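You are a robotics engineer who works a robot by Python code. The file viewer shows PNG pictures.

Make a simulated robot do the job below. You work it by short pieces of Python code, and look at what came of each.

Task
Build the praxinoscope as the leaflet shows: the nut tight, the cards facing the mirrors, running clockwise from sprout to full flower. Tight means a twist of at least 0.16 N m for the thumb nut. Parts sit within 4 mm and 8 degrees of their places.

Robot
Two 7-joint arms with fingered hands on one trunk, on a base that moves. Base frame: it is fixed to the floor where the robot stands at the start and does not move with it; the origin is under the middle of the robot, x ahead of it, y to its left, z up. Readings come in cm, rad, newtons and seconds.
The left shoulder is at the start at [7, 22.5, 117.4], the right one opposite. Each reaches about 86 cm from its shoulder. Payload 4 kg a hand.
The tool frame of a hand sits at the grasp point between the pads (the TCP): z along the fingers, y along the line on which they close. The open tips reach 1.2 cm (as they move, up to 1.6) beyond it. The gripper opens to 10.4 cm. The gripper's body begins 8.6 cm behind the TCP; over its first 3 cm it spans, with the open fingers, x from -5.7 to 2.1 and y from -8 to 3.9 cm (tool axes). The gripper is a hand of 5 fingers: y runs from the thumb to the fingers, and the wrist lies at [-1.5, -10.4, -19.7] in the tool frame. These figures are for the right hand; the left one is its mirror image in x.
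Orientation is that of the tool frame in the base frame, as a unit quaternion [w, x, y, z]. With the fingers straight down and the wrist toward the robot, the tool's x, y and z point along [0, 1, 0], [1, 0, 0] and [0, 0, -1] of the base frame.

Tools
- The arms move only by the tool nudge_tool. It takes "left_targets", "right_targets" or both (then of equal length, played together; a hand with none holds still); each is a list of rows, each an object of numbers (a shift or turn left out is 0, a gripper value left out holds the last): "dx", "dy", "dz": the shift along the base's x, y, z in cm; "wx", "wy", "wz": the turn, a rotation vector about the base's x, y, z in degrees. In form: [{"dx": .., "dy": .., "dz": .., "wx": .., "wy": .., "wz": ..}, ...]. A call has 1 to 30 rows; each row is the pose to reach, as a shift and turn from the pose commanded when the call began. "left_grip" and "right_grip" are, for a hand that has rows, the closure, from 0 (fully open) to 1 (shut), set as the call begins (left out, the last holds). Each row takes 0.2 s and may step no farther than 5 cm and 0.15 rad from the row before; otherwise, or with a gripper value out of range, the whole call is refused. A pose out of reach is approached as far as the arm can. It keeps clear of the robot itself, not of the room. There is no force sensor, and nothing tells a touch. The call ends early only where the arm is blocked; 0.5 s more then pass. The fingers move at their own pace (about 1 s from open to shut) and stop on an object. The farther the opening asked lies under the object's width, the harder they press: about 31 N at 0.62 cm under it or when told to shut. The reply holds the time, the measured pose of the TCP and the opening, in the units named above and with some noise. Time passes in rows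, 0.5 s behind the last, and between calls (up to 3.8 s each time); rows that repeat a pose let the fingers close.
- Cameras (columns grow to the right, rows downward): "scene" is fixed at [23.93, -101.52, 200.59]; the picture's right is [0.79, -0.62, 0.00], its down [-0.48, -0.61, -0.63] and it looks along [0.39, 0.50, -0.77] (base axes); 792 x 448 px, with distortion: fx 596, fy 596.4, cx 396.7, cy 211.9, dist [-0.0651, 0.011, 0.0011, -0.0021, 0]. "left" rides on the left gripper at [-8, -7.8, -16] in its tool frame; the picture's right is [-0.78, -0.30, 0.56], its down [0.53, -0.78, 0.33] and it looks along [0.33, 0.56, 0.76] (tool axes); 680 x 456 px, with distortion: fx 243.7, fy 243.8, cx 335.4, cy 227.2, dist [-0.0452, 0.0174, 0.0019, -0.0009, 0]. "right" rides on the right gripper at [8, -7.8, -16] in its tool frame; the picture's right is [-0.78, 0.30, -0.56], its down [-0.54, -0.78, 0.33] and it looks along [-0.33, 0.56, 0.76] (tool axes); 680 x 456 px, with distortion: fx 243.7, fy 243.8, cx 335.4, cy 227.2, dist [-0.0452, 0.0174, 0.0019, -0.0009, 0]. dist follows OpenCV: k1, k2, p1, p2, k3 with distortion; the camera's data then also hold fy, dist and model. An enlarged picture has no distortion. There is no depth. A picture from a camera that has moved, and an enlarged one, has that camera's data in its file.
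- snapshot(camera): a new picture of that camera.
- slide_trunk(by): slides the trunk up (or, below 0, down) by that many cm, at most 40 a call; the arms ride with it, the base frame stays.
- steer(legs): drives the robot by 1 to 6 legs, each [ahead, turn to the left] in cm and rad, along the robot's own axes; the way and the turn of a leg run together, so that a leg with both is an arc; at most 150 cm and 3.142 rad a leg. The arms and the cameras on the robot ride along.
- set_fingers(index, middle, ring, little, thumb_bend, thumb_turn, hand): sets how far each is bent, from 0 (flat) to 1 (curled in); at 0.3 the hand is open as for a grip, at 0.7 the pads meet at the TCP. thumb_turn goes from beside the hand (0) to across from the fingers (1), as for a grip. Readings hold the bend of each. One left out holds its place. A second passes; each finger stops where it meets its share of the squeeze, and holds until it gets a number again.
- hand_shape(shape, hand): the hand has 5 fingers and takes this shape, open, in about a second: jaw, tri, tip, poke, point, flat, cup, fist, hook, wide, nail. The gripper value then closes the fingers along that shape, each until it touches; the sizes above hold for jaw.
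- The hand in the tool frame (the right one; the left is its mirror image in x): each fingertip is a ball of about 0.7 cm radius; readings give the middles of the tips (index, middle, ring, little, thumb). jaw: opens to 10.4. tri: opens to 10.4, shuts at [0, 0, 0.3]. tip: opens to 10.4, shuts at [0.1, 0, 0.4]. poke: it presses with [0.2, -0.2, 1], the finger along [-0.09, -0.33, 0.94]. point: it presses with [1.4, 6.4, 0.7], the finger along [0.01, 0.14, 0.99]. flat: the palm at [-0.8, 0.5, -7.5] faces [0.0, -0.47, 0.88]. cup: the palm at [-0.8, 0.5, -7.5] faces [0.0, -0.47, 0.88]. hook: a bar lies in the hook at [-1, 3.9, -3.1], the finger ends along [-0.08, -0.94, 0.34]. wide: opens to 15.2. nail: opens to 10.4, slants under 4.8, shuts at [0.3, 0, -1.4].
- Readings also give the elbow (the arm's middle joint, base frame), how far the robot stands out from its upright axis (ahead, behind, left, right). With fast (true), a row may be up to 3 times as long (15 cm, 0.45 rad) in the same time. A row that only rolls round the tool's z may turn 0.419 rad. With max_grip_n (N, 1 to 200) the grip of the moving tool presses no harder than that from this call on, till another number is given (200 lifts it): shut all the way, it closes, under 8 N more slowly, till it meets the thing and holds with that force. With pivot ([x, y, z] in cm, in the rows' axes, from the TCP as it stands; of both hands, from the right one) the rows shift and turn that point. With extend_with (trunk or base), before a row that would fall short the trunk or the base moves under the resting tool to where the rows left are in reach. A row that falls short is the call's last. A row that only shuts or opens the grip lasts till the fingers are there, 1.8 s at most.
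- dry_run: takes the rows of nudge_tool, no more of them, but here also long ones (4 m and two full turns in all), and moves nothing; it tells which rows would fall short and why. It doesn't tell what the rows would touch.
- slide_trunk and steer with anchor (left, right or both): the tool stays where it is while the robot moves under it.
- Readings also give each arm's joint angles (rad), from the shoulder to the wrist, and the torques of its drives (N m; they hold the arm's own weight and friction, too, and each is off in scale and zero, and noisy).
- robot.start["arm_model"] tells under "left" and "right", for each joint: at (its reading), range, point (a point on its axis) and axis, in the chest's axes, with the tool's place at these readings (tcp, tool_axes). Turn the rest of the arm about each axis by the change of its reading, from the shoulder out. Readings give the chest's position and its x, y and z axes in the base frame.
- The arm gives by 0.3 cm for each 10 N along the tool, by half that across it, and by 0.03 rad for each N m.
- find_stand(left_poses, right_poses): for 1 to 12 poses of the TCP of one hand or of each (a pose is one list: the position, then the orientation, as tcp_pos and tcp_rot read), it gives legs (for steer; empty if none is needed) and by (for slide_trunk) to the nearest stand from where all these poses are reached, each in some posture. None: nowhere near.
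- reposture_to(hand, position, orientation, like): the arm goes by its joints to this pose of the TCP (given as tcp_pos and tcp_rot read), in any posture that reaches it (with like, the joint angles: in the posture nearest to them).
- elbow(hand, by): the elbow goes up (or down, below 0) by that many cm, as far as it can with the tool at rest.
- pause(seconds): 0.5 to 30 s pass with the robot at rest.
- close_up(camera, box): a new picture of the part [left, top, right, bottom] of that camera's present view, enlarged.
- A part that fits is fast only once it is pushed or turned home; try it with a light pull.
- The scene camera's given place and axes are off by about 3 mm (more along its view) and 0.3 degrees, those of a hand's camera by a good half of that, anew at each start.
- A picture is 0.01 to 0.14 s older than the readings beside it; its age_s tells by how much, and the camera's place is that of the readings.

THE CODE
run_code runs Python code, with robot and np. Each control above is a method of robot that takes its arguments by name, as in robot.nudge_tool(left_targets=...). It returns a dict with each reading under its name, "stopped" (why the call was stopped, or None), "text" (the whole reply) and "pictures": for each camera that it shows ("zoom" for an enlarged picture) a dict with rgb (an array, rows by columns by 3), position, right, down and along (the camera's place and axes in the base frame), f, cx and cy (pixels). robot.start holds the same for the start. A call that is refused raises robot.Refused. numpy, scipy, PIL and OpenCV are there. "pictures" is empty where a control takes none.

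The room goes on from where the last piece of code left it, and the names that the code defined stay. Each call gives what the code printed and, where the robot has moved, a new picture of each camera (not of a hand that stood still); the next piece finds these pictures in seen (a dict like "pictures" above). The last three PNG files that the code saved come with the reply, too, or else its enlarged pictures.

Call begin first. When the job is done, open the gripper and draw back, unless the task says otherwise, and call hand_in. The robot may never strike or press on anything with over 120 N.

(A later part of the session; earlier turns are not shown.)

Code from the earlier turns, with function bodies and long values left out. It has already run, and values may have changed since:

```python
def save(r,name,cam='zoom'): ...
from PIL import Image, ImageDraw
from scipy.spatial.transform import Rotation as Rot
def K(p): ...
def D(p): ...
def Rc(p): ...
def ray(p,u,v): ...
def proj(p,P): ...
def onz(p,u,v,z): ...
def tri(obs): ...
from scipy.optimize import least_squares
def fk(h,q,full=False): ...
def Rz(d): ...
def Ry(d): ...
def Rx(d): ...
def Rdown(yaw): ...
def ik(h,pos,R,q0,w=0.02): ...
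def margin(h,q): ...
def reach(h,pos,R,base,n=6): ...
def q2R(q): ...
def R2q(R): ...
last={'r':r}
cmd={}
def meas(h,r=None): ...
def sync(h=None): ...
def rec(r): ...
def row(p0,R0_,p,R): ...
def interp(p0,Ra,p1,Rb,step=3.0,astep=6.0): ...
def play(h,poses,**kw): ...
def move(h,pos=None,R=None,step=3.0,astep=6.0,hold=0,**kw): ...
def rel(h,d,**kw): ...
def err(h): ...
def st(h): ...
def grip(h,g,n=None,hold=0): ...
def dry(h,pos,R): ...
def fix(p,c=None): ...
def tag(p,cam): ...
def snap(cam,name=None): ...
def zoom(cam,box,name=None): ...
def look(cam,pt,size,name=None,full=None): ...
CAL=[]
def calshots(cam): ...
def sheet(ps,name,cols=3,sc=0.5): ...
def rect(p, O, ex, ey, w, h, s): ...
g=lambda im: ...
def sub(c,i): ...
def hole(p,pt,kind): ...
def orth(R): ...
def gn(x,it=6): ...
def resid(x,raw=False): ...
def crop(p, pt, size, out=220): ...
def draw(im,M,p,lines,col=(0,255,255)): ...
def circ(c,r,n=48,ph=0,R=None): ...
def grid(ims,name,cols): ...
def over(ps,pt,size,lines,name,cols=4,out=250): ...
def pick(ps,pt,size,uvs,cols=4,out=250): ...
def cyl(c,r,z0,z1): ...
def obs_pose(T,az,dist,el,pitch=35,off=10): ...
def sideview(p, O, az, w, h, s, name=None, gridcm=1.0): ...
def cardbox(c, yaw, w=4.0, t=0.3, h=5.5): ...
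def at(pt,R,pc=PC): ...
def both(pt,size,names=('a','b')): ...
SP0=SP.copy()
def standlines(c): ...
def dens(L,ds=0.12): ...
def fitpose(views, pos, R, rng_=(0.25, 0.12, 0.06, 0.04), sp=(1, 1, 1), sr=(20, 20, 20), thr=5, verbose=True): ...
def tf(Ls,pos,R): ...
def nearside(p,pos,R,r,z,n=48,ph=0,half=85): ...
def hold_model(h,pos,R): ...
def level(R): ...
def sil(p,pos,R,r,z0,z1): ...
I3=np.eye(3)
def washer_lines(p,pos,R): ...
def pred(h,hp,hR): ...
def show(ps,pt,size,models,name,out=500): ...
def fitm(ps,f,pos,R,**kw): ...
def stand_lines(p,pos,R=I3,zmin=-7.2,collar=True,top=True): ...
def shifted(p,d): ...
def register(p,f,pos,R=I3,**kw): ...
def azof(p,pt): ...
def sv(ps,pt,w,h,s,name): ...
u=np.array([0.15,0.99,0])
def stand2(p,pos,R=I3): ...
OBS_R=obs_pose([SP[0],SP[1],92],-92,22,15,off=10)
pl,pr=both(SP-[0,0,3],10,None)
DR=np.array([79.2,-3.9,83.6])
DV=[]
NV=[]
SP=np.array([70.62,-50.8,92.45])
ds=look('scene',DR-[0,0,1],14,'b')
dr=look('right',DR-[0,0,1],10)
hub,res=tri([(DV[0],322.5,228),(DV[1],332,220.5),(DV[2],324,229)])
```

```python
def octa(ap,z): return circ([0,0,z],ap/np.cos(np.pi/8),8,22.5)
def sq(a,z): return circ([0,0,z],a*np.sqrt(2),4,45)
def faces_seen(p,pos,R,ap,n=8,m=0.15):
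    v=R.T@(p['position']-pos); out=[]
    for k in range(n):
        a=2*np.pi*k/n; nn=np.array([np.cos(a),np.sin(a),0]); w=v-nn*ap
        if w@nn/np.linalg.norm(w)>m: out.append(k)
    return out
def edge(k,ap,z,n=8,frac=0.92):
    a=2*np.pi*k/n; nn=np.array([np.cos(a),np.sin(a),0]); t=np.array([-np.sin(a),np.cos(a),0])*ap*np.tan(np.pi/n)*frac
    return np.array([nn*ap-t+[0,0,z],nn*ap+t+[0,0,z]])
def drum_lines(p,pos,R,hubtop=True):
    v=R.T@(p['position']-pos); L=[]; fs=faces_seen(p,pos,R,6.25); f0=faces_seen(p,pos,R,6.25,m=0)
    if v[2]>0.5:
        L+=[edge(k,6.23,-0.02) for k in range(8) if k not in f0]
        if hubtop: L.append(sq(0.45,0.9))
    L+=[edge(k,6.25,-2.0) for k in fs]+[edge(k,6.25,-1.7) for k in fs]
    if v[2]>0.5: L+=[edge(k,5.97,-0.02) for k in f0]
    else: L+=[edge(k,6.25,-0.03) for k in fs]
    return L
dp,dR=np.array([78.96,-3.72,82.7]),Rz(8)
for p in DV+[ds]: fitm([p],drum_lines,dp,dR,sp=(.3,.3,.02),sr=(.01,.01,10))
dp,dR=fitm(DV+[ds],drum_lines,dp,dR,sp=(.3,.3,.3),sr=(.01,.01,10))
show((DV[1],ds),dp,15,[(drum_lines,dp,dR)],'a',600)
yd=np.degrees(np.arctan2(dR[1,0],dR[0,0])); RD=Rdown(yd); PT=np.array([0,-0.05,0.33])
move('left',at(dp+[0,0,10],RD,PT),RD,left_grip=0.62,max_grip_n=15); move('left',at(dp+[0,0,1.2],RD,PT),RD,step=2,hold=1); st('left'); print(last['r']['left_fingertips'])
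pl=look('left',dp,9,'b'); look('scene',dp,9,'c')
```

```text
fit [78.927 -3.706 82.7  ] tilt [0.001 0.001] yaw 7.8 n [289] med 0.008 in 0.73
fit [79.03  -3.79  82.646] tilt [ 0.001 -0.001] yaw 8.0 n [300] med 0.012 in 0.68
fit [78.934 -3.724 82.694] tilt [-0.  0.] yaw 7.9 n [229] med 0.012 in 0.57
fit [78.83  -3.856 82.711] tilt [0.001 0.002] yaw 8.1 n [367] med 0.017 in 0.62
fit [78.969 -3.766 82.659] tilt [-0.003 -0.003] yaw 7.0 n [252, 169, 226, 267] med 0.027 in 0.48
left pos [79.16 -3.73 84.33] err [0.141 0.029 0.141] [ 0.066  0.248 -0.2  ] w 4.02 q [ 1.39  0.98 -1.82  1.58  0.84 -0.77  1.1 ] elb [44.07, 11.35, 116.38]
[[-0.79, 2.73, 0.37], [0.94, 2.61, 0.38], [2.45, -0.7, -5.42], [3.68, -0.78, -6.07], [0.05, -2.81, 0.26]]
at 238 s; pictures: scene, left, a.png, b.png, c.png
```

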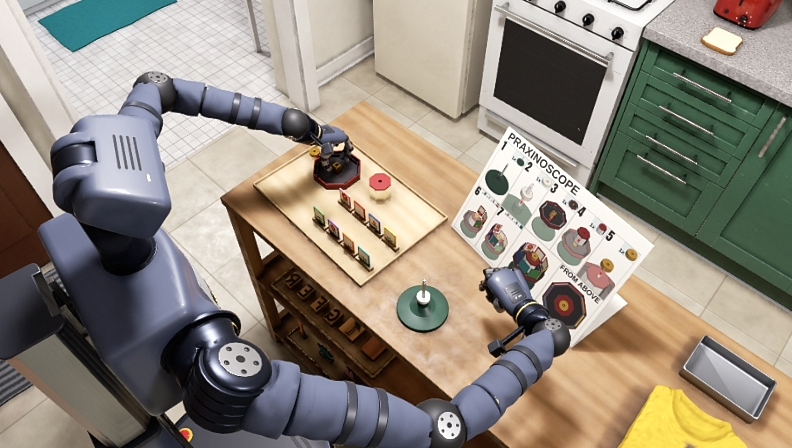

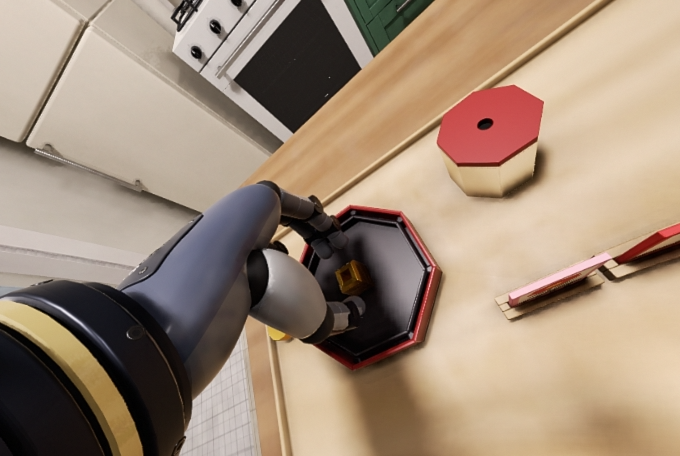

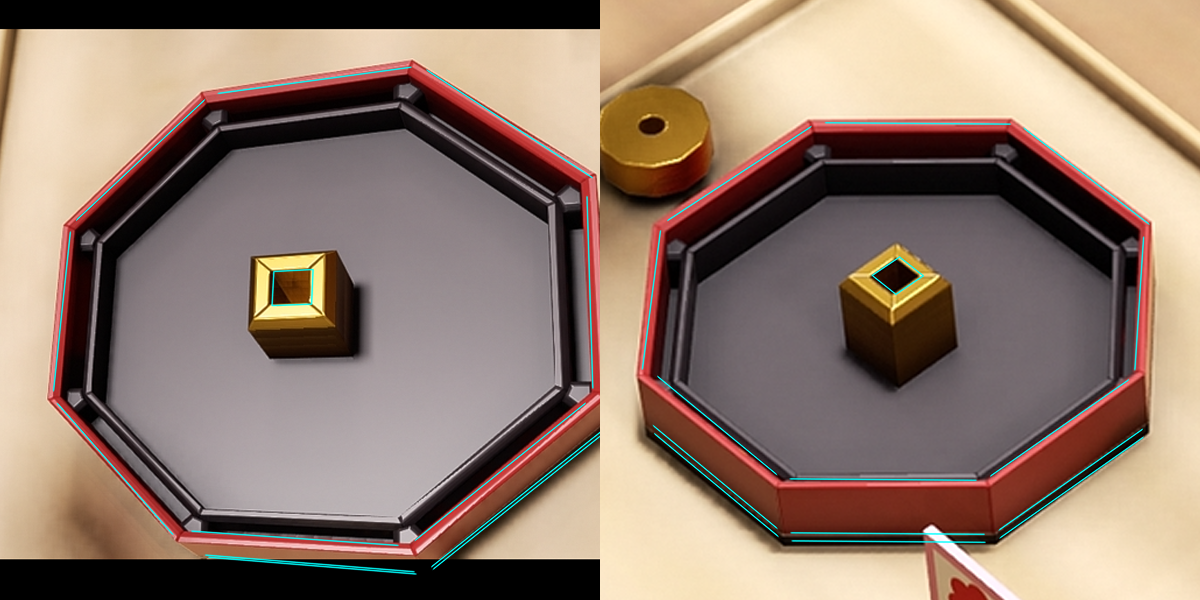

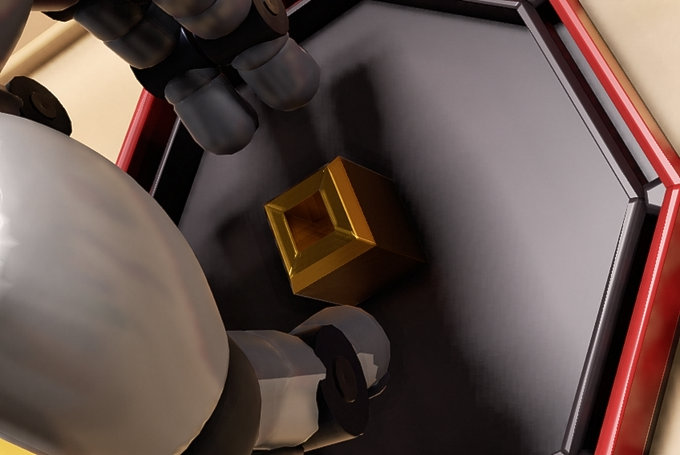

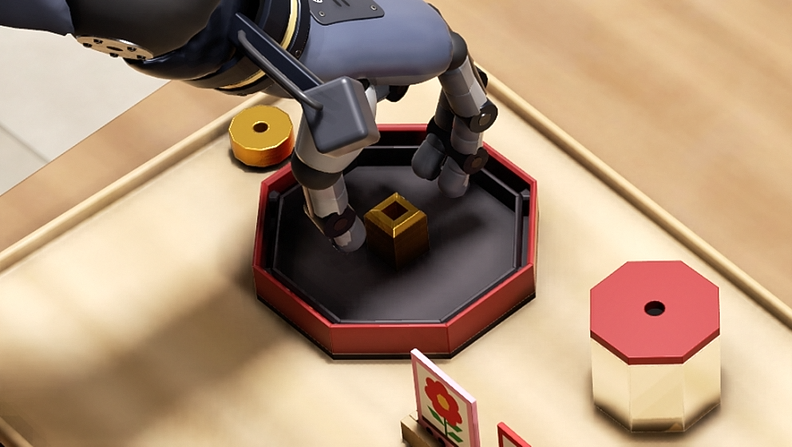

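```python
DAP=6.3
def drum_lines(p,pos,R,hubtop=True):
    v=R.T@(p['position']-pos); L=[]; fs=faces_seen(p,pos,R,DAP); f0=faces_seen(p,pos,R,DAP,m=0)
    if v[2]>0.5:
        L+=[edge(k,DAP,-0.04) for k in range(8) if k not in f0]
        if hubtop: L+=[edge(k,0.45,0.95,4) for k in range(4)]
        L+=[edge(k,DAP-0.3,-0.04) for k in f0]
    else: L+=[edge(k,DAP,-0.04) for k in fs]
    L+=[edge(k,DAP,-1.7) for k in fs]
    return L
for DAP in [6.25,6.28,6.31,6.34]:
    print(DAP)
    for p in DV+[ds]: fitm([p],drum_lines,np.array([78.94,-3.73,82.7]),Rz(8),sp=(.3,.3,.02),sr=(.01,.01,10))
RD=Rdown(8); dp=np.array([78.95,-3.74,82.7])
move('left',at(dp+[-0.1,-0.03,-0.4],RD,PT),RD,step=0.8,hold=1); grip('left',0.74); st('left'); print(last['r']['left_fingertips'])
pl=look('left',dp,7,'b')
Image.fromarray(rect(pl,dp+Rz(8)@[4,3,-0.3],Rz(8)@[0,-1,0],Rz(8)@[-1,0,0],6,8,80)).save('a.png')
```

```text
6.25
fit [78.91  -3.702 82.709] tilt [0. 0.] yaw 8.0 n [275] med 0.006 in 0.86
fit [78.975 -3.812 82.721] tilt [ 0.001 -0.001] yaw 8.0 n [284] med 0.006 in 0.79
fit [78.942 -3.754 82.705] tilt [-0.001  0.001] yaw 7.9 n [234] med 0.009 in 0.63
fit [78.826 -3.829 82.709] tilt [-0.     0.001] yaw 8.1 n [249] med 0.010 in 0.74
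6.28
fit [78.94  -3.695 82.715] tilt [0.001 0.   ] yaw 8.1 n [271] med 0.021 in 0.51
fit [78.898 -3.679 82.776] tilt [-0.001  0.001] yaw 8.3 n [245] med 0.013 in 0.72
fit [78.934 -3.712 82.754] tilt [-0.    -0.002] yaw 7.9 n [278] med 0.004 in 0.92
fit [78.848 -3.8   82.711] tilt [0. 0.] yaw 8.1 n [293] med 0.010 in 0.73
6.31
fit [78.973 -3.688 82.768] tilt [-0.006 -0.001] yaw 8.1 n [315] med 0.008 in 0.98
fit [78.898 -3.687 82.709] tilt [-0.003 -0.002] yaw 7.9 n [268] med 0.006 in 0.83
fit [78.958 -3.694 82.634] tilt [ 0.002 -0.   ] yaw 7.9 n [276] med 0.005 in 0.93
fit [78.87  -3.753 82.705] tilt [-0.    -0.004] yaw 8.0 n [326] med 0.009 in 0.69
6.34
fit [79.016 -3.678 82.67 ] tilt [-0.001  0.002] yaw 8.1 n [308] med 0.007 in 0.92
fit [78.876 -3.723 82.735] tilt [-0.001  0.002] yaw 8.1 n [229] med 0.008 in 0.73
fit [78.929 -3.676 82.622] tilt [0.001 0.001] yaw 8.0 n [226] med 0.010 in 0.65
fit [78.9   -3.717 82.698] tilt [-0.    -0.006] yaw 8.1 n [337] med 0.011 in 0.73
left pos [78.95 -3.77 82.75] err [ 0.05  -0.007  0.12 ] [-0.011  0.162 -0.135] w 2.59 q [ 1.35  0.96 -1.81  1.56  0.8  -0.76  1.14] elb [44.23, 10.86, 115.43]
[[-0.94, 2.08, 0.4], [0.91, 1.85, 0.4], [2.48, -0.68, -5.61], [3.64, -0.81, -6.19], [0.09, -1.9, 0.28]]
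at 239 s; pictures: scene, left, b.png, a.png
```

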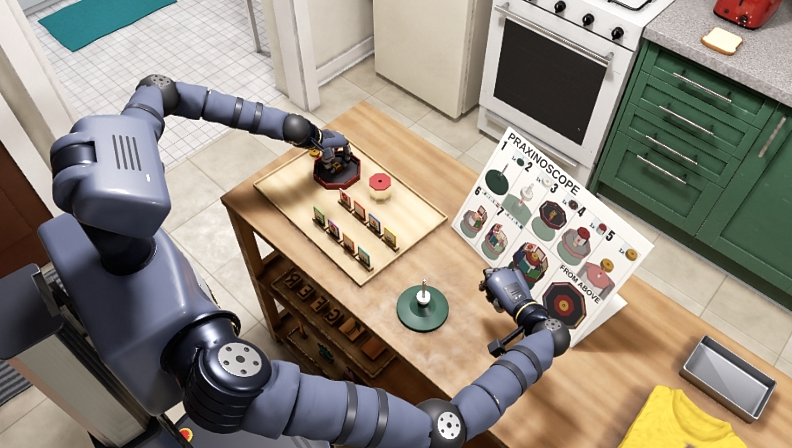

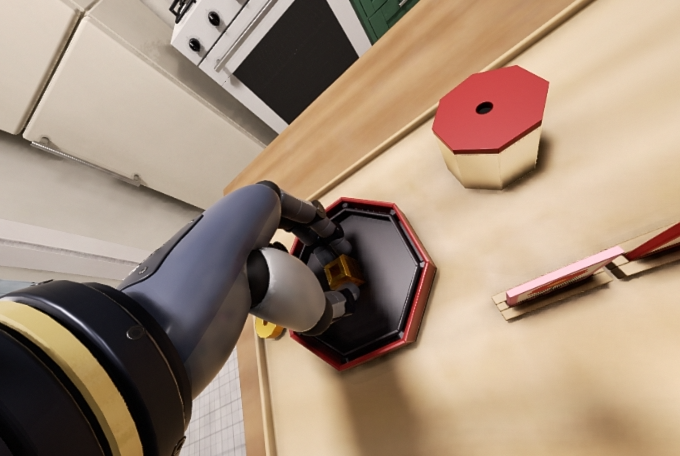

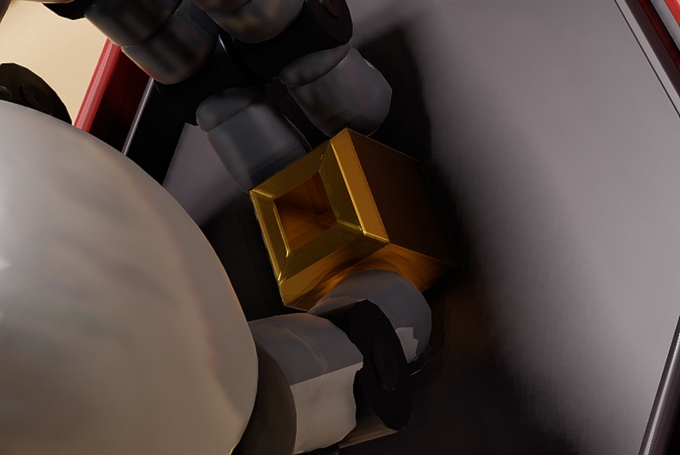

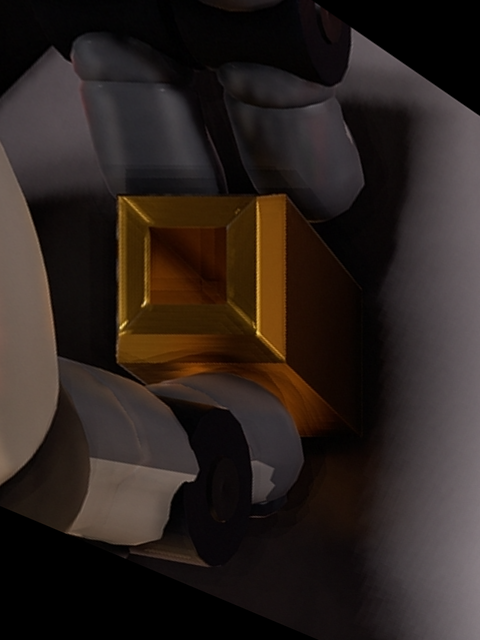

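```python
DAP=6.31
grip('left',1.0,15,hold=2); st('left'); print(last['r']['left_fingertips'],last['r']['left_joint torques'])
rel('left',[0,0,2],step=0.6,hold=1); st('left'); print(last['r']['left_fingertips'],last['r']['left_joint torques'])
pl=look('left',dp+[0,0,2],15); ds=look('scene',dp+[0,0,2],15)
a,b=fitm([pl],drum_lines,dp+[0,0,2],Rz(8),sp=(.3,.3,.3),sr=(5,5,10))
a2,b2=fitm([ds],drum_lines,dp+[0,0,2],Rz(8),sp=(.3,.3,.1),sr=(5,5,10))
show((pl,ds),a,15,[(drum_lines,a,b)],'a',600)
```

```text
left pos [78.95 -3.77 82.73] err [ 0.05  -0.007  0.1  ] [-0.011  0.162 -0.135] w 1.56 q [ 1.35  0.96 -1.81  1.56  0.8  -0.76  1.14] elb [44.23, 10.86, 115.43]
[[-0.9, 1.49, 0.43], [0.9, 1.51, 0.51], [2.53, -0.69, -6.06], [3.55, -0.83, -6.61], [-0.01, -1.52, 0.25]] [14.24, 2.12, 7.57, 0.3, -0.66, 0.43, -0.05]
left pos [78.9  -3.89 84.74] err [ 0.    -0.127  0.11 ] [-0.011  0.162 -0.296] w 1.49 q [ 1.39  0.99 -1.8   1.6   0.83 -0.8   1.11] elb [43.87, 11.18, 116.03]
[[-0.79, 1.57, 0.34], [0.9, 1.51, 0.51], [2.46, -0.41, -6.56], [3.7, -0.51, -7.09], [-0.01, -1.52, 0.25]] [15.48, 1.77, 7.7, -0.2, -0.55, 0.39, -0.15]
fit [78.955 -3.805 84.705] tilt [ 3.27  -1.643] yaw 9.2 n [240] med 0.007 in 0.79
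fit [78.848 -3.827 84.717] tilt [2.207 0.441] yaw 9.8 n [273] med 0.017 in 0.57
at 242 s; pictures: scene, left, a.png
```

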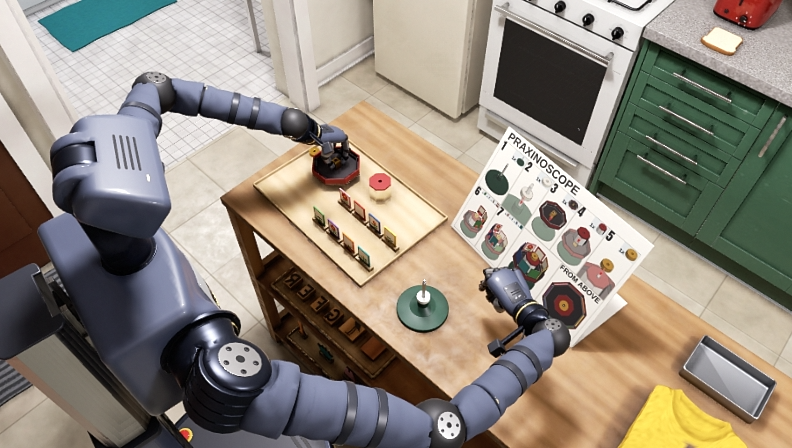

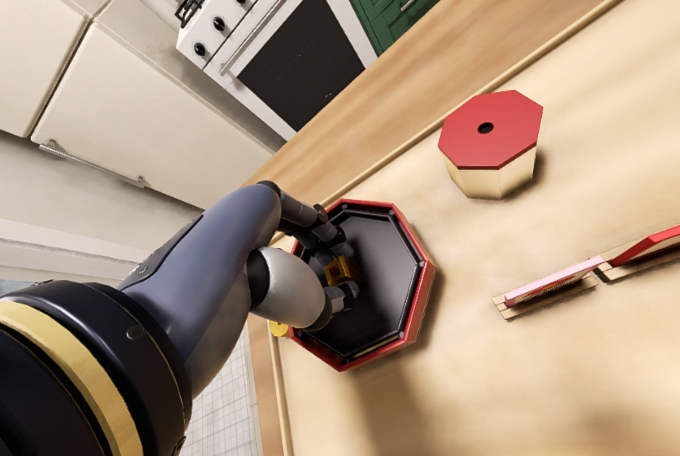

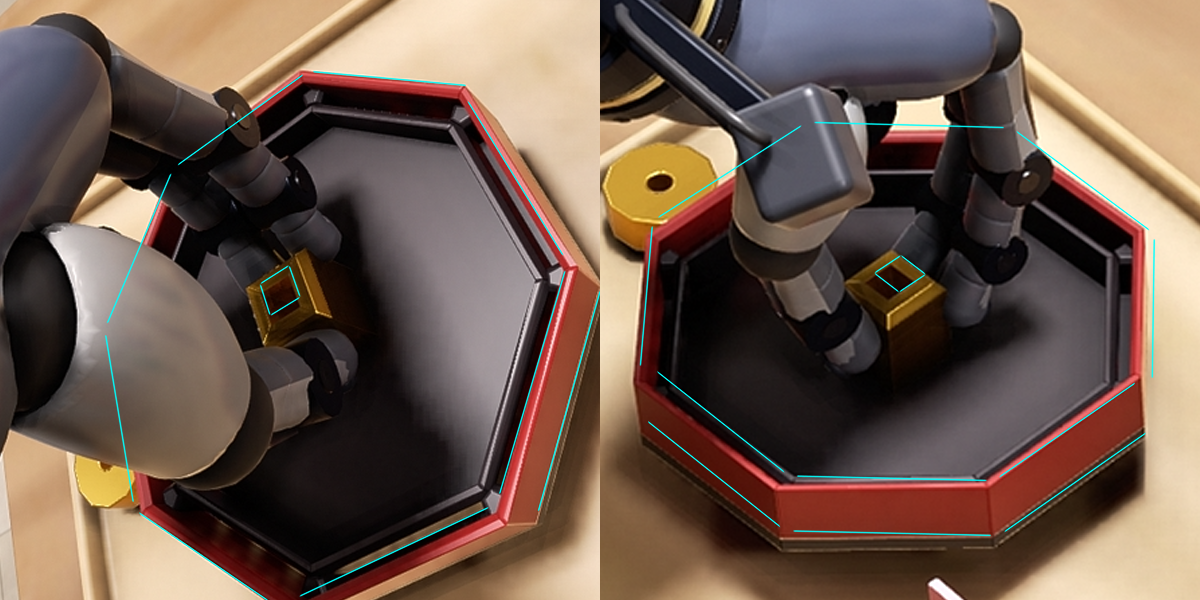

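```python
hp,hR=hold_model('left',np.array([78.9,-3.82,84.7]),Ry(2.2)@Rz(9))
rel('left',[0,0,13],step=1.5); print(last['r']['left_grip_width'])
RD2=Rz(-32)@Ry(-2.2)@RD
move('left',at(SP+[0,0,5.5],RD2,hp),RD2,step=2,astep=3); st('left')
OBS_L=obs_pose([SP[0],SP[1],92],-92,22,6,off=12); print(OBS_L[0],dry('right',*OBS_L))
move('right',*OBS_L,step=1.5,hold=1); st('right')
move('left',at(SP+[0,0,3.6],RD2,hp),RD2,step=1,hold=1); st('left')
pl=look('left',SP+[0,0,2],17,'a'); pr=look('right',SP+[0,0,0],14,'b')
```

```text
1.49
left pos [ 70.91 -50.84  98.15] err [ 0.258 -0.087  0.27 ] [-0.318 -0.056 -0.087] w 1.48 q [ 1.58  0.09 -1.68  1.64  0.92 -1.19  1.27] elb [57.97, -13.47, 120.74]
[ 81.385 -59.497  85.667] every row is in reach
right fingertips at the last pose, as now bent (base frame): [[81.3, -59.3, 85.4], [81.6, -62.6, 89.3], [83.0, -63.7, 89.7], [84.0, -64.5, 90.1], [80.3, -61.9, 88.8]]
right pos [ 81.33 -59.53  85.49] err [-0.055 -0.033 -0.177] [0.161 0.049 0.418] w 0.0 q [ 0.92  0.65 -1.01  0.76  2.45 -1.23 -1.76] elb [48.39, -78.68, 104.95]
left pos [ 70.73 -50.75  96.15] err [0.078 0.003 0.17 ] [-0.219  0.005 -0.244] w 1.5 q [ 1.56  0.09 -1.71  1.63  0.89 -1.17  1.3 ] elb [57.96, -14.03, 119.92]
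at 251 s; pictures: scene, right, left, a.png, b.png
```

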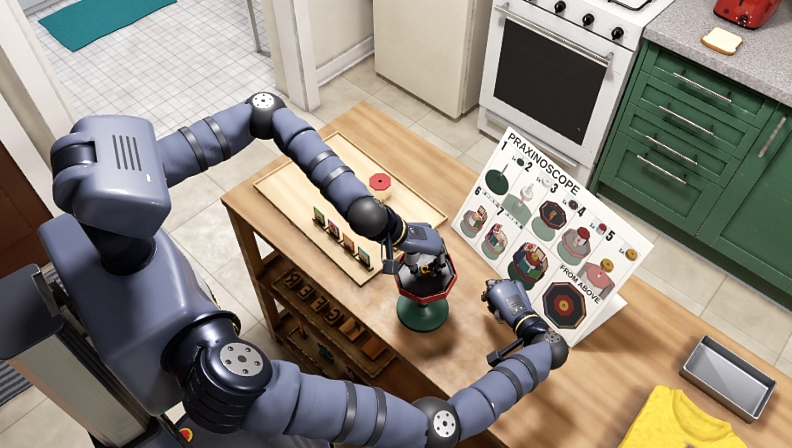

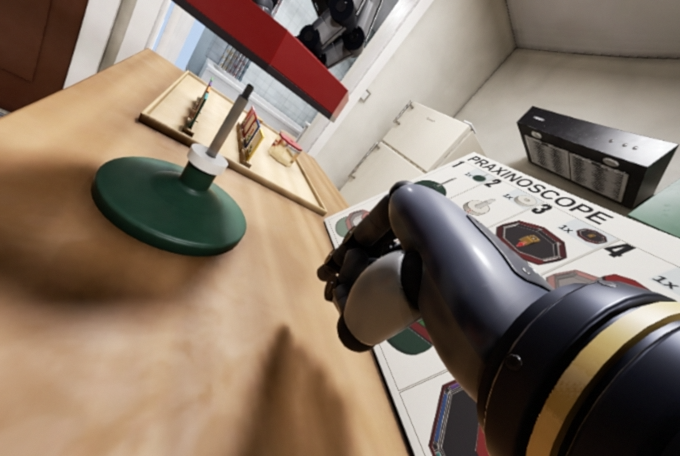

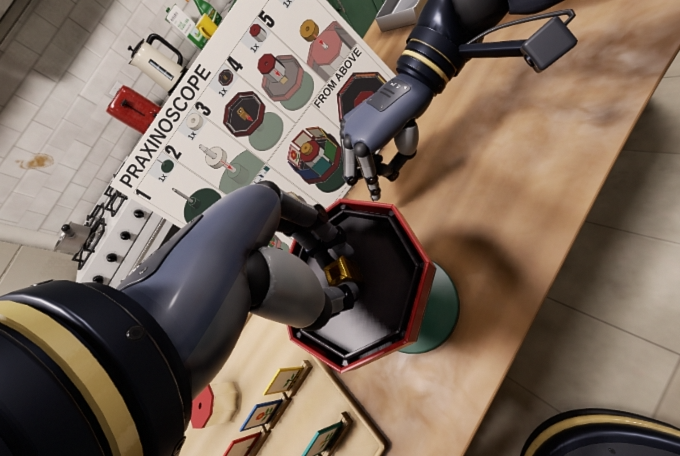

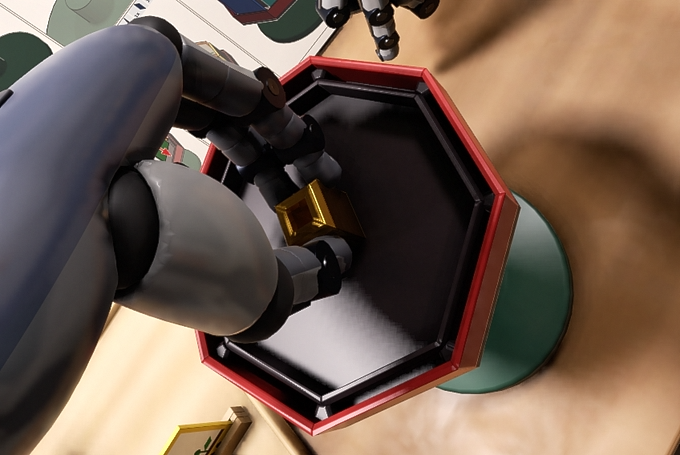

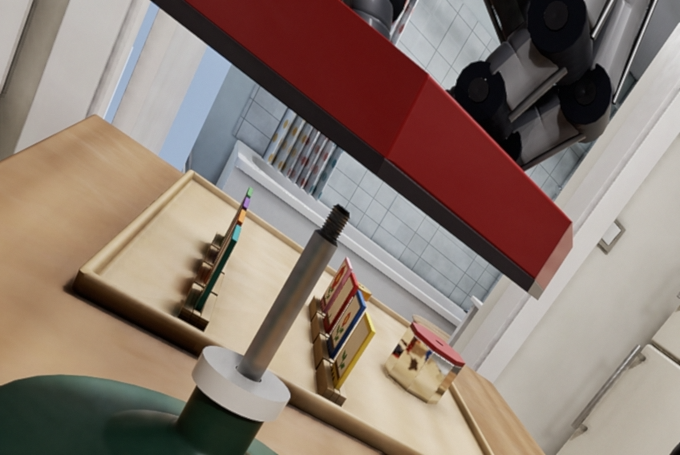

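```python
def base_lines(p,pos,R=I3):
    return [nearside(p,pos,R,5.99,-12.42,96,half=75)]
def stand3(p,pos,R=I3): return sil(p,pos,R,0.4,-1.2,-6.2)+sil(p,pos,R,0.29,-0.2,-0.9)+sil(p,pos,R,1.16,-8.2,-8.9)+[nearside(p,pos,R,0.4,-1.08,16)]
# check of the rim model on the old views
for i in [3,5,6,7]:
    p=CAL[i]['stand']; a,_=fitpose([(p,base_lines(p,SP0))],SP0,I3,sp=(.1,.1,.001),sr=(.01,.01,.01),verbose=False); print(np.round(azof(p,SP0)),a-SP0)
def dview():
    pl=look('left',SP+[0,0,2],17); pr=look('right',SP+[0,0,0],17); ps=look('scene',SP+[0,0,-2],24); return pl,pr,ps
pl,pr,ps=dview()
a1,_=fitm([pr],stand3,SP,I3,sp=(.3,.3,.3),sr=(.01,.01,.01),rng_=(0.4,0.25,0.12,0.06,0.04))
a2,_=fitm([pl],base_lines,SP,I3,sp=(.3,.3,.001),sr=(.01,.01,.01),rng_=(0.4,0.25,0.12,0.06,0.04))
a3,_=fitm([ps],base_lines,SP,I3,sp=(.3,.3,.001),sr=(.01,.01,.01),rng_=(0.4,0.25,0.12,0.06,0.04))
def drum_side(p,pos,R):
    fs=faces_seen(p,pos,R,DAP); L=[edge(k,DAP,z) for k in fs for z in (-0.04,-1.7,-2.05)]
    for k in set(fs)|set((np.array(fs)-1)%8):
        a=np.radians(45*k+22.5); r=DAP/np.cos(np.pi/8); L.append(np.array([[r*np.cos(a),r*np.sin(a),z] for z in (-0.15,-1.6)]))
    return L
def drum_any(p,pos,R): return drum_lines(p,pos,R) if (R.T@(p['position']-pos))[2]>3 else drum_side(p,pos,R)
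d0,dR0=pred('left',hp,hR)
for p in (pl,pr,ps): fitm([p],drum_any,d0,dR0,sp=(.3,.3,.15),sr=(2,2,3),rng_=(0.4,0.25,0.12,0.06,0.04))
grid([draw(*crop(p,SP-[0,0,z],s_,420),p,tf(f(p,a),a,I3)+tf(drum_any(p,d0,dR0),d0,dR0)) for p,a,f,z,s_ in [(pl,a2,base_lines,-2,17),(pr,a1,stand3,0,18),(ps,a3,base_lines,2,24)]],'a',3)
```

```text
123.0 [ 0.021 -0.033  0.   ]
109.0 [ 0.013 -0.022  0.   ]
148.0 [ 0.025  0.007 -0.   ]
156.0 [-0.039  0.042  0.   ]
fit [ 70.689 -50.283  92.401] tilt [ 0. -0.] yaw 0.0 n [94] med 0.003 in 0.84
fit [ 70.773 -50.691  92.45 ] tilt [-0. -0.] yaw 0.0 n [89] med 0.006 in 0.88
fit [ 70.709 -50.644  92.45 ] tilt [-0. -0.] yaw -0.0 n [129] med 0.005 in 0.97
fit [ 70.736 -50.65   95.875] tilt [-1.414  1.656] yaw -23.1 n [223] med 0.012 in 0.71
fit [ 70.028 -51.718  96.016] tilt [-3.531  0.103] yaw -17.4 n [168] med 0.012 in 0.76
fit [ 70.338 -50.912  96.37 ] tilt [0.753 1.738] yaw -21.6 n [298] med 0.023 in 0.53
at 251 s; pictures: a.png
```

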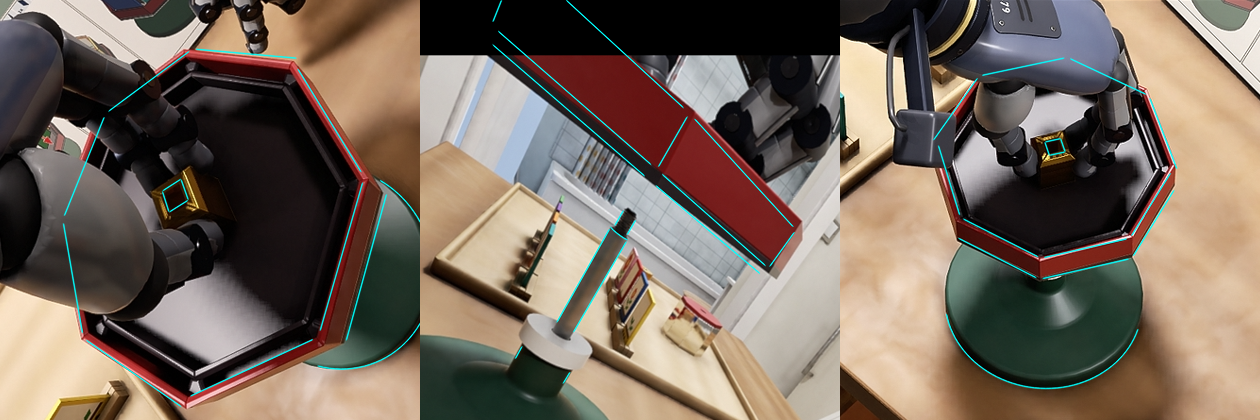

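```python
SP=np.array([70.72,-50.66,92.45])
for p,n in zip((pl,pr,ps),'abc'): Image.fromarray(np.asarray(p['rgb'])).save(n+'.png')
V=d0+circ([0,0,0],DAP/np.cos(np.pi/8),8,22.5)[:8]@dR0.T
for p in (pl,pr,ps): print(np.round(proj(p,V)).astype(int).tolist())
```

```text
[[226, 123], [181, 235], [202, 361], [311, 437], [460, 369], [511, 188], [433, 64], [318, 54]]
[[527, 212], [471, 170], [384, 93], [278, -12], [184, -117], [218, -112], [407, 62], [525, 192]]
[[497, 101], [411, 61], [317, 80], [267, 151], [293, 234], [382, 279], [482, 257], [528, 182]]
at 251 s; pictures: a.png, b.png, c.png
```

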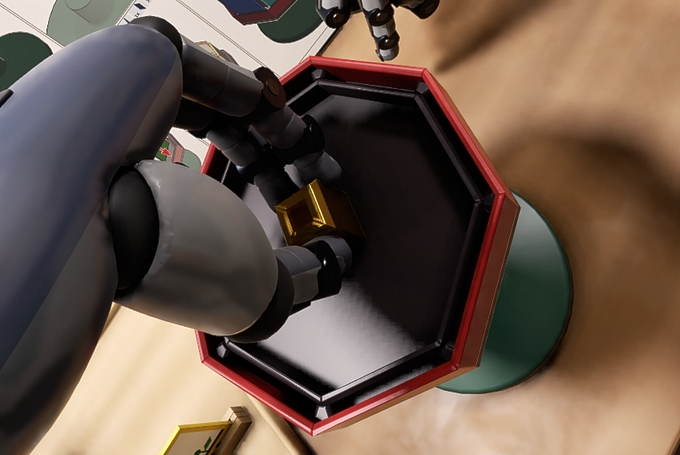

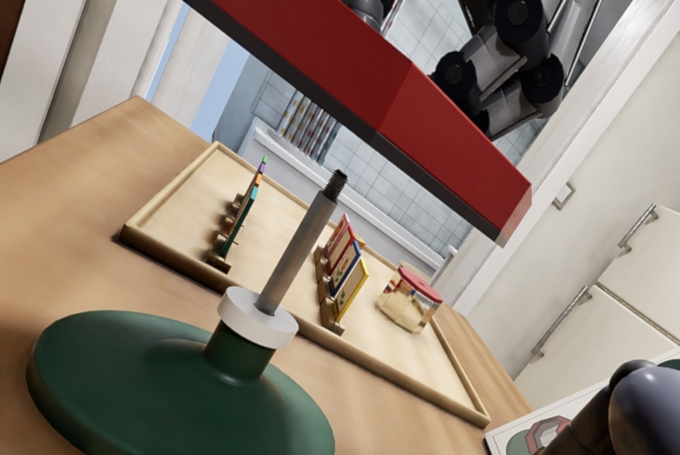

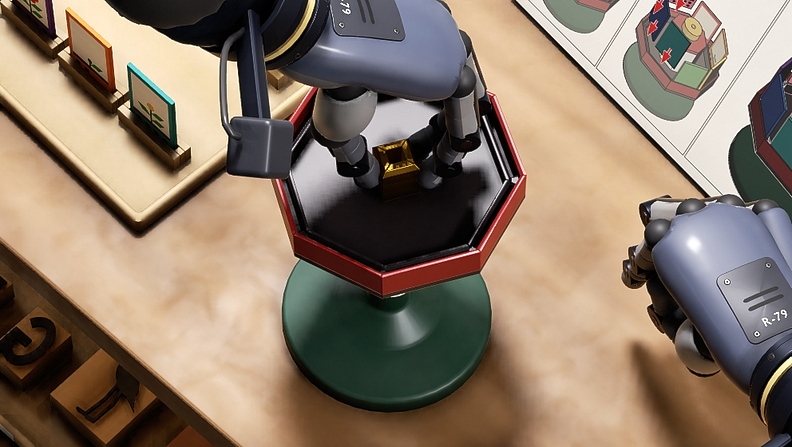

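```python
def vert(k,z,ap=None):
    a=np.radians(22.5+45*k); r=(ap or DAP)/np.cos(np.pi/8); return np.array([r*np.cos(a),r*np.sin(a),z])
def fitpts(obs,pos,R,extra=None,sh=0.04):
    # obs: (picture, model point or function of extra, uv); every picture may shift a little
    pics=[]
    for p,_,_ in obs:
        if not any(p is q for q in pics): pics.append(p)
    ex0=np.array(extra if extra is not None else [],float); n=len(ex0)
    def f(x):
        Rn=Rot.from_rotvec(np.radians(x[3:6])).as_matrix()@R; e=[]
        for p,m,uv in obs:
            i=[p is q for q in pics].index(True); X=pos+x[:3]+Rn@(m(ex0+x[6:6+n]) if callable(m) else np.array(m,float))+x[6+n+3*i:9+n+3*i]
            e+=list((proj(p,X)[0]-uv)*((X-p['position'])@p['along'])/p['f']/0.03)
        return np.r_[e,x[6+n:]/sh,x[6:6+n]/0.2,x[:3]/3,x[3:6]/30]
    s=least_squares(f,np.zeros(6+n+3*len(pics))); x=s.x
    pos=pos+x[:3]; R=Rot.from_rotvec(np.radians(x[3:6])).as_matrix()@R
    print('pts',pos,'tilt',np.degrees(R[:2,2]),'yaw %.1f'%np.degrees(np.arctan2(R[1,0],R[0,0])),'extra',ex0+x[6:6+n],'rms %.3f'%(0.03*np.sqrt(np.mean(s.fun[:2*len(obs)]**2))),'shifts',x[6+n:])
    return pos,R
ql=shifted(pl,a2-SP); qs=shifted(ps,a3-SP); qr=register(pr,stand3,SP)
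T_=lambda k:(lambda e:vert(k,0,e[0])); M_=lambda k:(lambda e:vert(k,e[1],e[0])); B_=lambda k:(lambda e:vert(k,e[2],e[0])); H_=lambda e:np.array([0,0,e[3]])
obs=[(ql,T_(k),uv) for k,uv in [(2,(201,361)),(3,(312,435)),(4,(457,367)),(5,(505,192)),(6,(425,68)),(7,(311,56))]]+[(ql,H_,(301,213))]
obs+=[(qr,T_(6),(412,62)),(qr,M_(6),(377,131)),(qr,B_(6),(370,145)),(qr,T_(7),(531,183)),(qr,M_(7),(501,231)),(qr,B_(7),(495,242)),(qr,T_(0),(531,205)),(qr,B_(0),(502,247))]
obs+=[(qs,T_(k),uv) for k,uv in [(0,(494,93)),(4,(294,234)),(5,(382,275)),(6,(481,252)),(7,(526,175))]]+[(qs,H_,(395,152))]
d1,dR1=fitpts(obs,d0,dR0,[6.31,-1.7,-2.05,0.95]); print(d1-SP, 'bottom', d1+dR1@[0,0,-2.05]-SP)
```

```text
reg right [-0.037  0.125 -0.013]
pts [ 70.719 -50.635  96.061] tilt [-2.778  0.504] yaw -22.7 extra [ 6.264 -1.762 -2.164  0.847] rms 0.037 shifts [-0.034  0.028 -0.069  0.031 -0.061  0.054  0.003  0.034  0.015]
[-0.001  0.025  3.611] bottom [0.098 0.007 1.564]
at 251 s; pictures: none, as the robot has not moved
```

```python
DAP=6.28
def drum_lines(p,pos,R,hubtop=True):
    v=R.T@(p['position']-pos); L=[]; fs=faces_seen(p,pos,R,DAP); f0=faces_seen(p,pos,R,DAP,m=0)
    L+=[edge(k,DAP,-0.02) for k in range(8) if k not in f0]
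    if hubtop: L+=[edge(k,0.45,0.85,4) for k in range(4)]
    L+=[edge(k,DAP-0.3,-0.02) for k in f0]
    L+=[edge(k,DAP,-1.76) for k in fs]
    return L
def drum_side(p,pos,R):
    fs=faces_seen(p,pos,R,DAP); L=[edge(k,DAP,z) for k in fs for z in (-0.0,-1.76,-2.16)]
    for k in set(fs)|set((np.array(fs)-1)%8): L.append(np.array([vert(k,-0.15),vert(k,-1.6)]))
    return L
hp,hR=hold_model('left',d1,dR1)
RD3=level(dR1)@cmd['left'][1]
move('left',at(SP+[0,0,2.75],RD3,hp),RD3,step=0.5,astep=1.5,hold=1); st('left')
pl,pr,ps=dview()
ql=register(pl,base_lines,SP); qs=register(ps,base_lines,SP); qr=register(pr,stand3,SP)
d0,dR0=pred('left',hp,hR)
d1,dR1=fitm((ql,qr,qs),drum_any,d0,dR0,sp=(.3,.3,.3),sr=(2,2,3),rng_=(0.2,0.12,0.08,0.06)); print(d1-SP)
show((ql,qr),SP+[0,0,2],16,[(drum_any,d1,dR1)],'a',600)
sideview(qr,SP+[0,0,0],azof(qr,SP),16,8,60,'b',0.5)
```

```text
left pos [ 70.61 -50.79  95.3 ] err [-0.04  -0.013  0.179] [-0.316 -0.044 -0.195] w 1.5 q [ 1.55  0.08 -1.71  1.6   0.94 -1.16  1.26] elb [57.95, -14.32, 119.36]
reg left [ 0.065  0.047 -0.041]
reg scene [-0.011  0.014  0.003]
reg right [-0.044  0.123 -0.022]
fit [ 70.652 -50.684  95.23 ] tilt [-0.322  0.241] yaw -22.1 n [188, 142, 252] med 0.020 in 0.56
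[-0.068 -0.024  2.78 ]
at 252 s; pictures: scene, left, a.png, b.png
```

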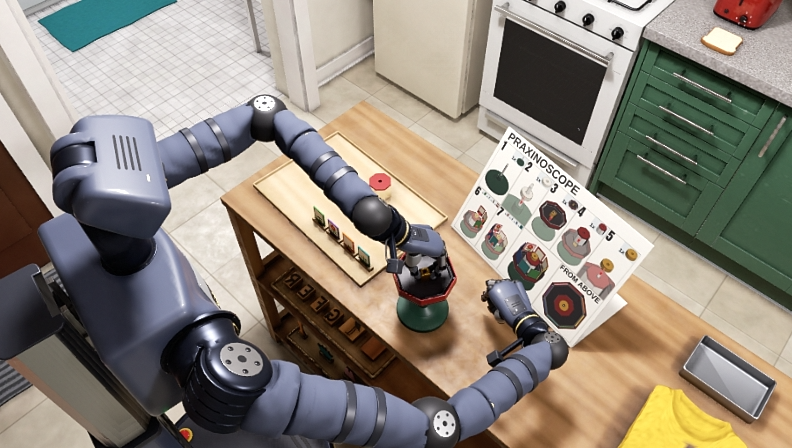

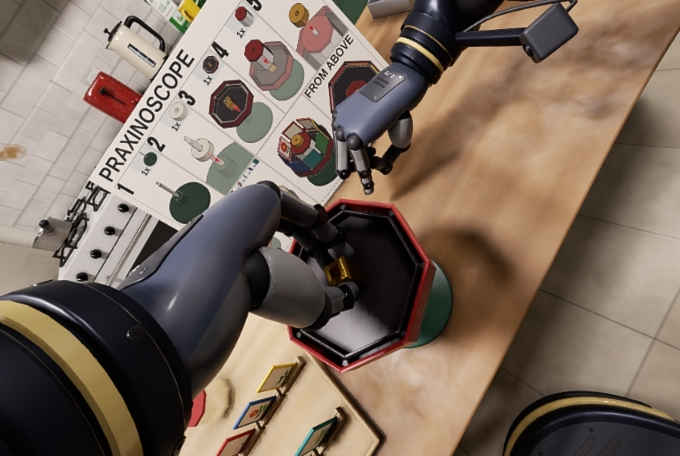

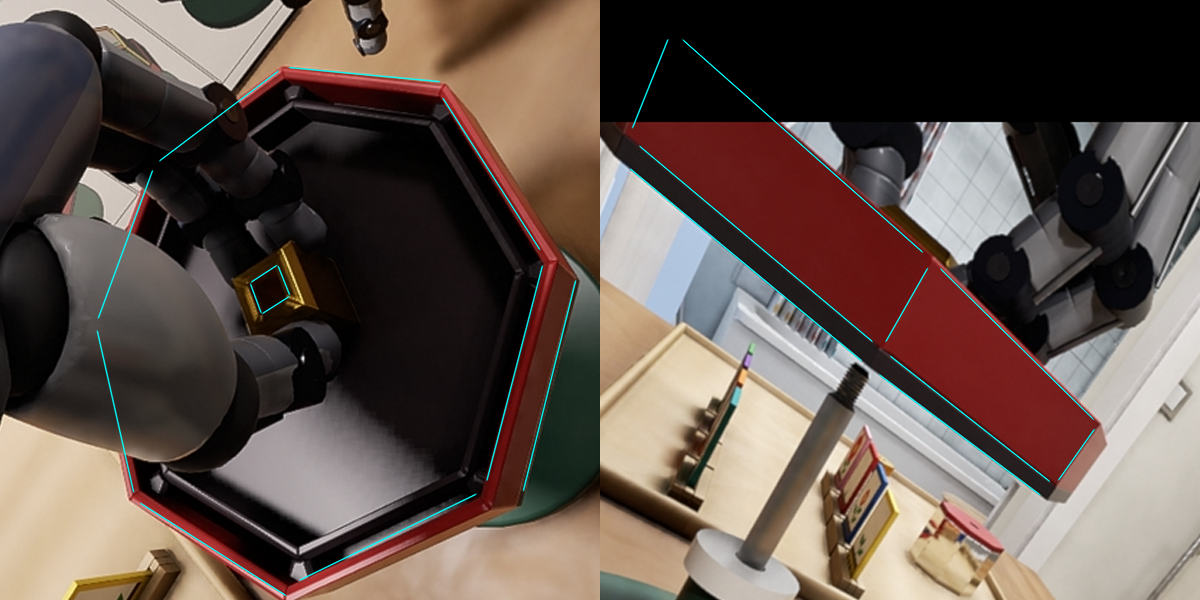

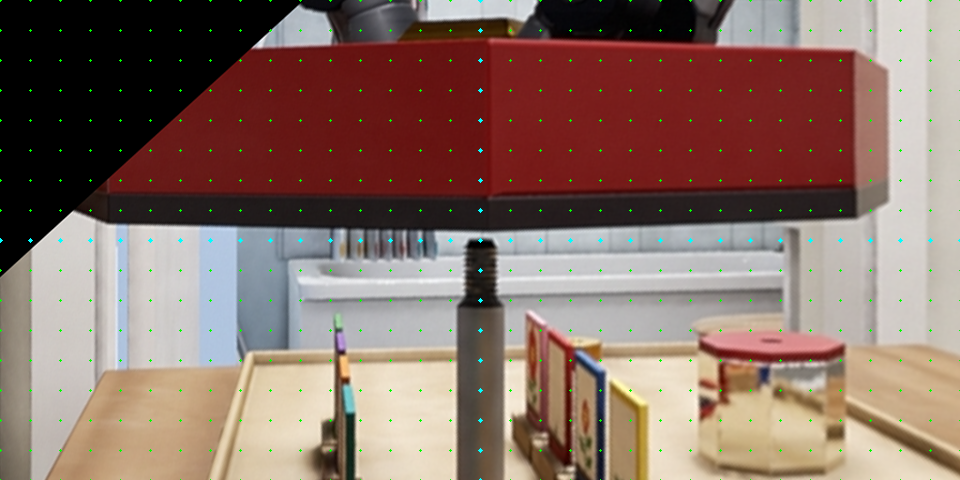

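```python
hp,hR=hold_model('left',d1,dR1)
RD3=level(dR1)@cmd['left'][1]
def descend(h,target,R,hp,zs,lim=0.25,step=0.35):
    e0=err(h)[0][2]; t0=np.array(last['r'][h+'_joint torques'])
    for z in zs:
        move(h,at([target[0],target[1],z],R,hp),R,step=step,hold=1); e=err(h)
        print('z %.2f'%z,'err',e[0],np.round(e[1],1),'tq',np.round(last['r'][h+'_joint torques'],1),'w',last['r'][h+'_grip_width'])
        if e[0][2]-e0>lim: print('held up'); return False
    return True
descend('left',SP,RD3,hp,[95.0,94.5,94.1,93.6,93.1,92.5,91.5])
pl,pr,ps=dview(); sideview(pr,SP+[0,0,-3],azof(pr,SP),16,10,50,'b',0.5); look('left',SP,6,'a')
```

```text
z 95.00 err [0.113 0.062 0.22 ] [-0.3  0.1 -0.2] tq [17.5 -1.2  8.2  0.  -0.8  0.5 -0.1] w 1.5
z 94.50 err [ 0.003 -0.068  0.16 ] [-0.3  0.1 -0.2] tq [17.2 -0.8  7.9 -0.1 -0.8  0.4 -0. ] w 1.48
z 94.10 err [ 0.103 -0.058  0.11 ] [-0.3  0.1 -0.2] tq [16.8 -1.2  8.6 -0.1 -0.8  0.4 -0. ] w 1.48
z 93.60 err [ 0.163 -0.008  0.06 ] [-0.3  0.1 -0.2] tq [16.7 -1.4  8.2 -0.2 -0.8  0.4 -0.2] w 1.48
z 93.10 err [-0.007 -0.068  0.17 ] [-0.3  0.1 -0.2] tq [16.8 -0.5  8.1  0.4 -0.8  0.4 -0. ] w 1.48
z 92.50 err [-0.007 -0.138  0.1  ] [-0.3  0.1 -0.2] tq [16.9 -1.9  7.8 -0.3 -0.8  0.4 -0.2] w 1.48
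z 91.50 err [0.073 0.032 0.27 ] [-0.3  0.1 -0.2] tq [16.7 -1.1  7.3 -0.1 -0.9  0.3 -0.1] w 1.48
at 258 s; pictures: scene, left, b.png, a.png
```

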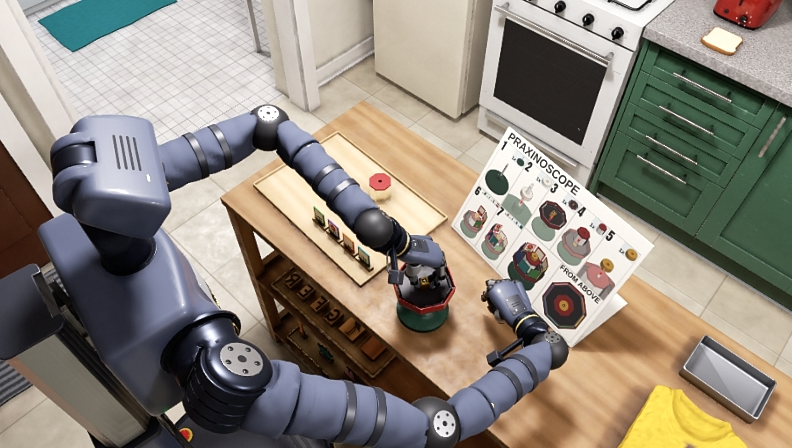

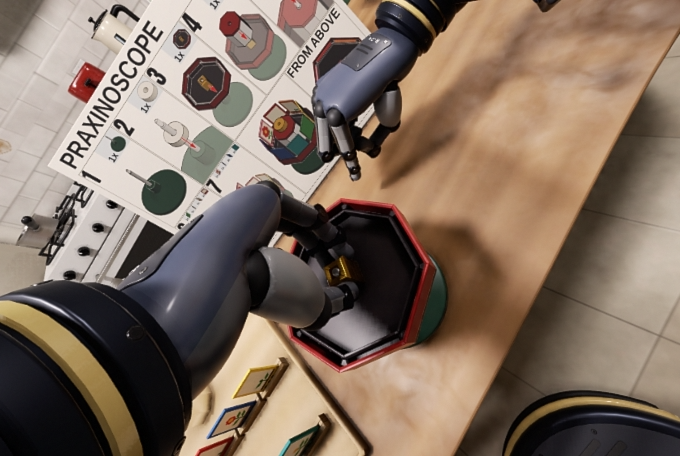

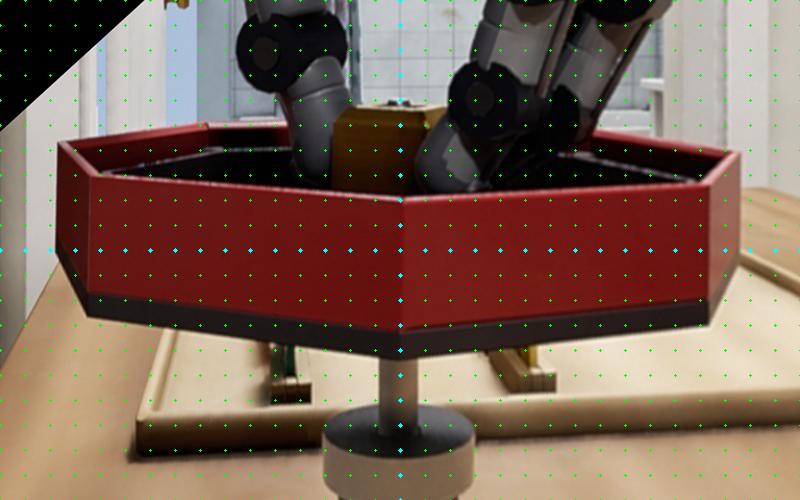

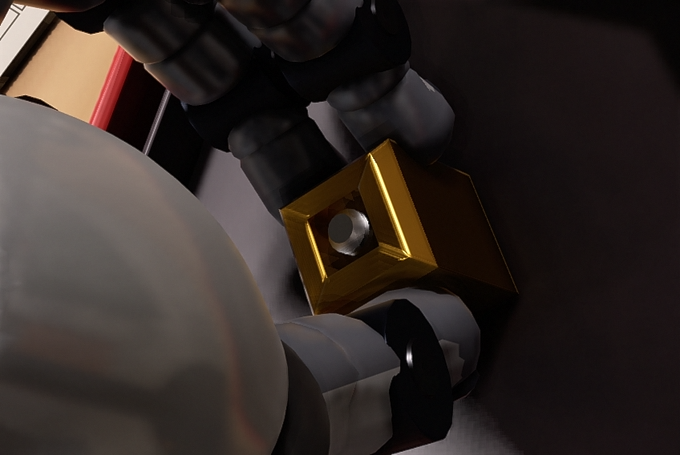

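```python
ok=descend('left',SP,RD3,hp,[90.3,89.2,88.5,88.2,88.05,87.9],lim=0.2,step=0.5)
grip('left',0.66); st('left')
rel('left',[0,0,9],step=1.5,hold=1)
pl=look('left',SP-[0,0,4],17,'a'); pr=look('right',SP-[0,0,4],17); ps=look('scene',SP-[0,0,4],17)
d0,dR0=np.array([SP[0],SP[1],88.1]),Rz(-22.5)
for p in (pl,pr,ps): fitm([p],drum_any,d0,dR0,sp=(.1,.1,.15),sr=(1,1,5),rng_=(0.3,0.2,0.12,0.06))
sideview(pr,SP+[0,0,-4],azof(pr,SP),16,12,50,'b',0.5)
```

```text
z 90.30 err [ 0.023 -0.058  0.18 ] [-0.3  0.1 -0.2] tq [17.2 -1.   8.1  0.2 -0.9  0.3 -0.1] w 1.55
z 89.20 err [-0.077 -0.218  0.23 ] [-0.3  0.1 -0.2] tq [16.7 -1.8  8.   0.3 -0.8  0.3 -0. ] w 1.55
z 88.50 err [ 0.023 -0.128  0.23 ] [-0.3  0.1 -0.2] tq [17.5 -1.4  7.8  1.3 -0.9  0.4 -0.1] w 1.54
z 88.20 err [ 0.013 -0.078  0.08 ] [-0.3  0.1 -0.2] tq [17.  -1.5  7.9  0.3 -1.   0.5 -0.1] w 1.54
z 88.05 err [ 0.003 -0.098  0.19 ] [-0.3  0.1 -0.2] tq [16.2 -1.8  7.2  0.1 -0.8  0.3 -0.1] w 1.54
z 87.90 err [ 0.023 -0.178  0.43 ] [-0.2 -0.  -0.2] tq [15.2 -1.4  6.4  0.4 -0.6  0.3 -0.1] w 1.53
left pos [ 70.71 -50.95  88.05] err [-0.007 -0.198  0.26 ] [-0.139  0.043 -0.201] w 3.34 q [ 1.43  0.05 -1.79  1.52  0.82 -1.07  1.3 ] elb [57.53, -15.48, 115.24]
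fit [ 70.719 -50.641  87.896] tilt [0.08  1.388] yaw -24.0 n [282] med 0.008 in 0.73
fit [ 70.708 -50.899  88.084] tilt [-0.724  0.603] yaw -23.9 n [258] med 0.009 in 0.70
fit [ 70.785 -50.586  87.8  ] tilt [ 1.023 -1.204] yaw -23.3 n [298] med 0.011 in 0.82
at 265 s; pictures: scene, left, a.png, b.png
```

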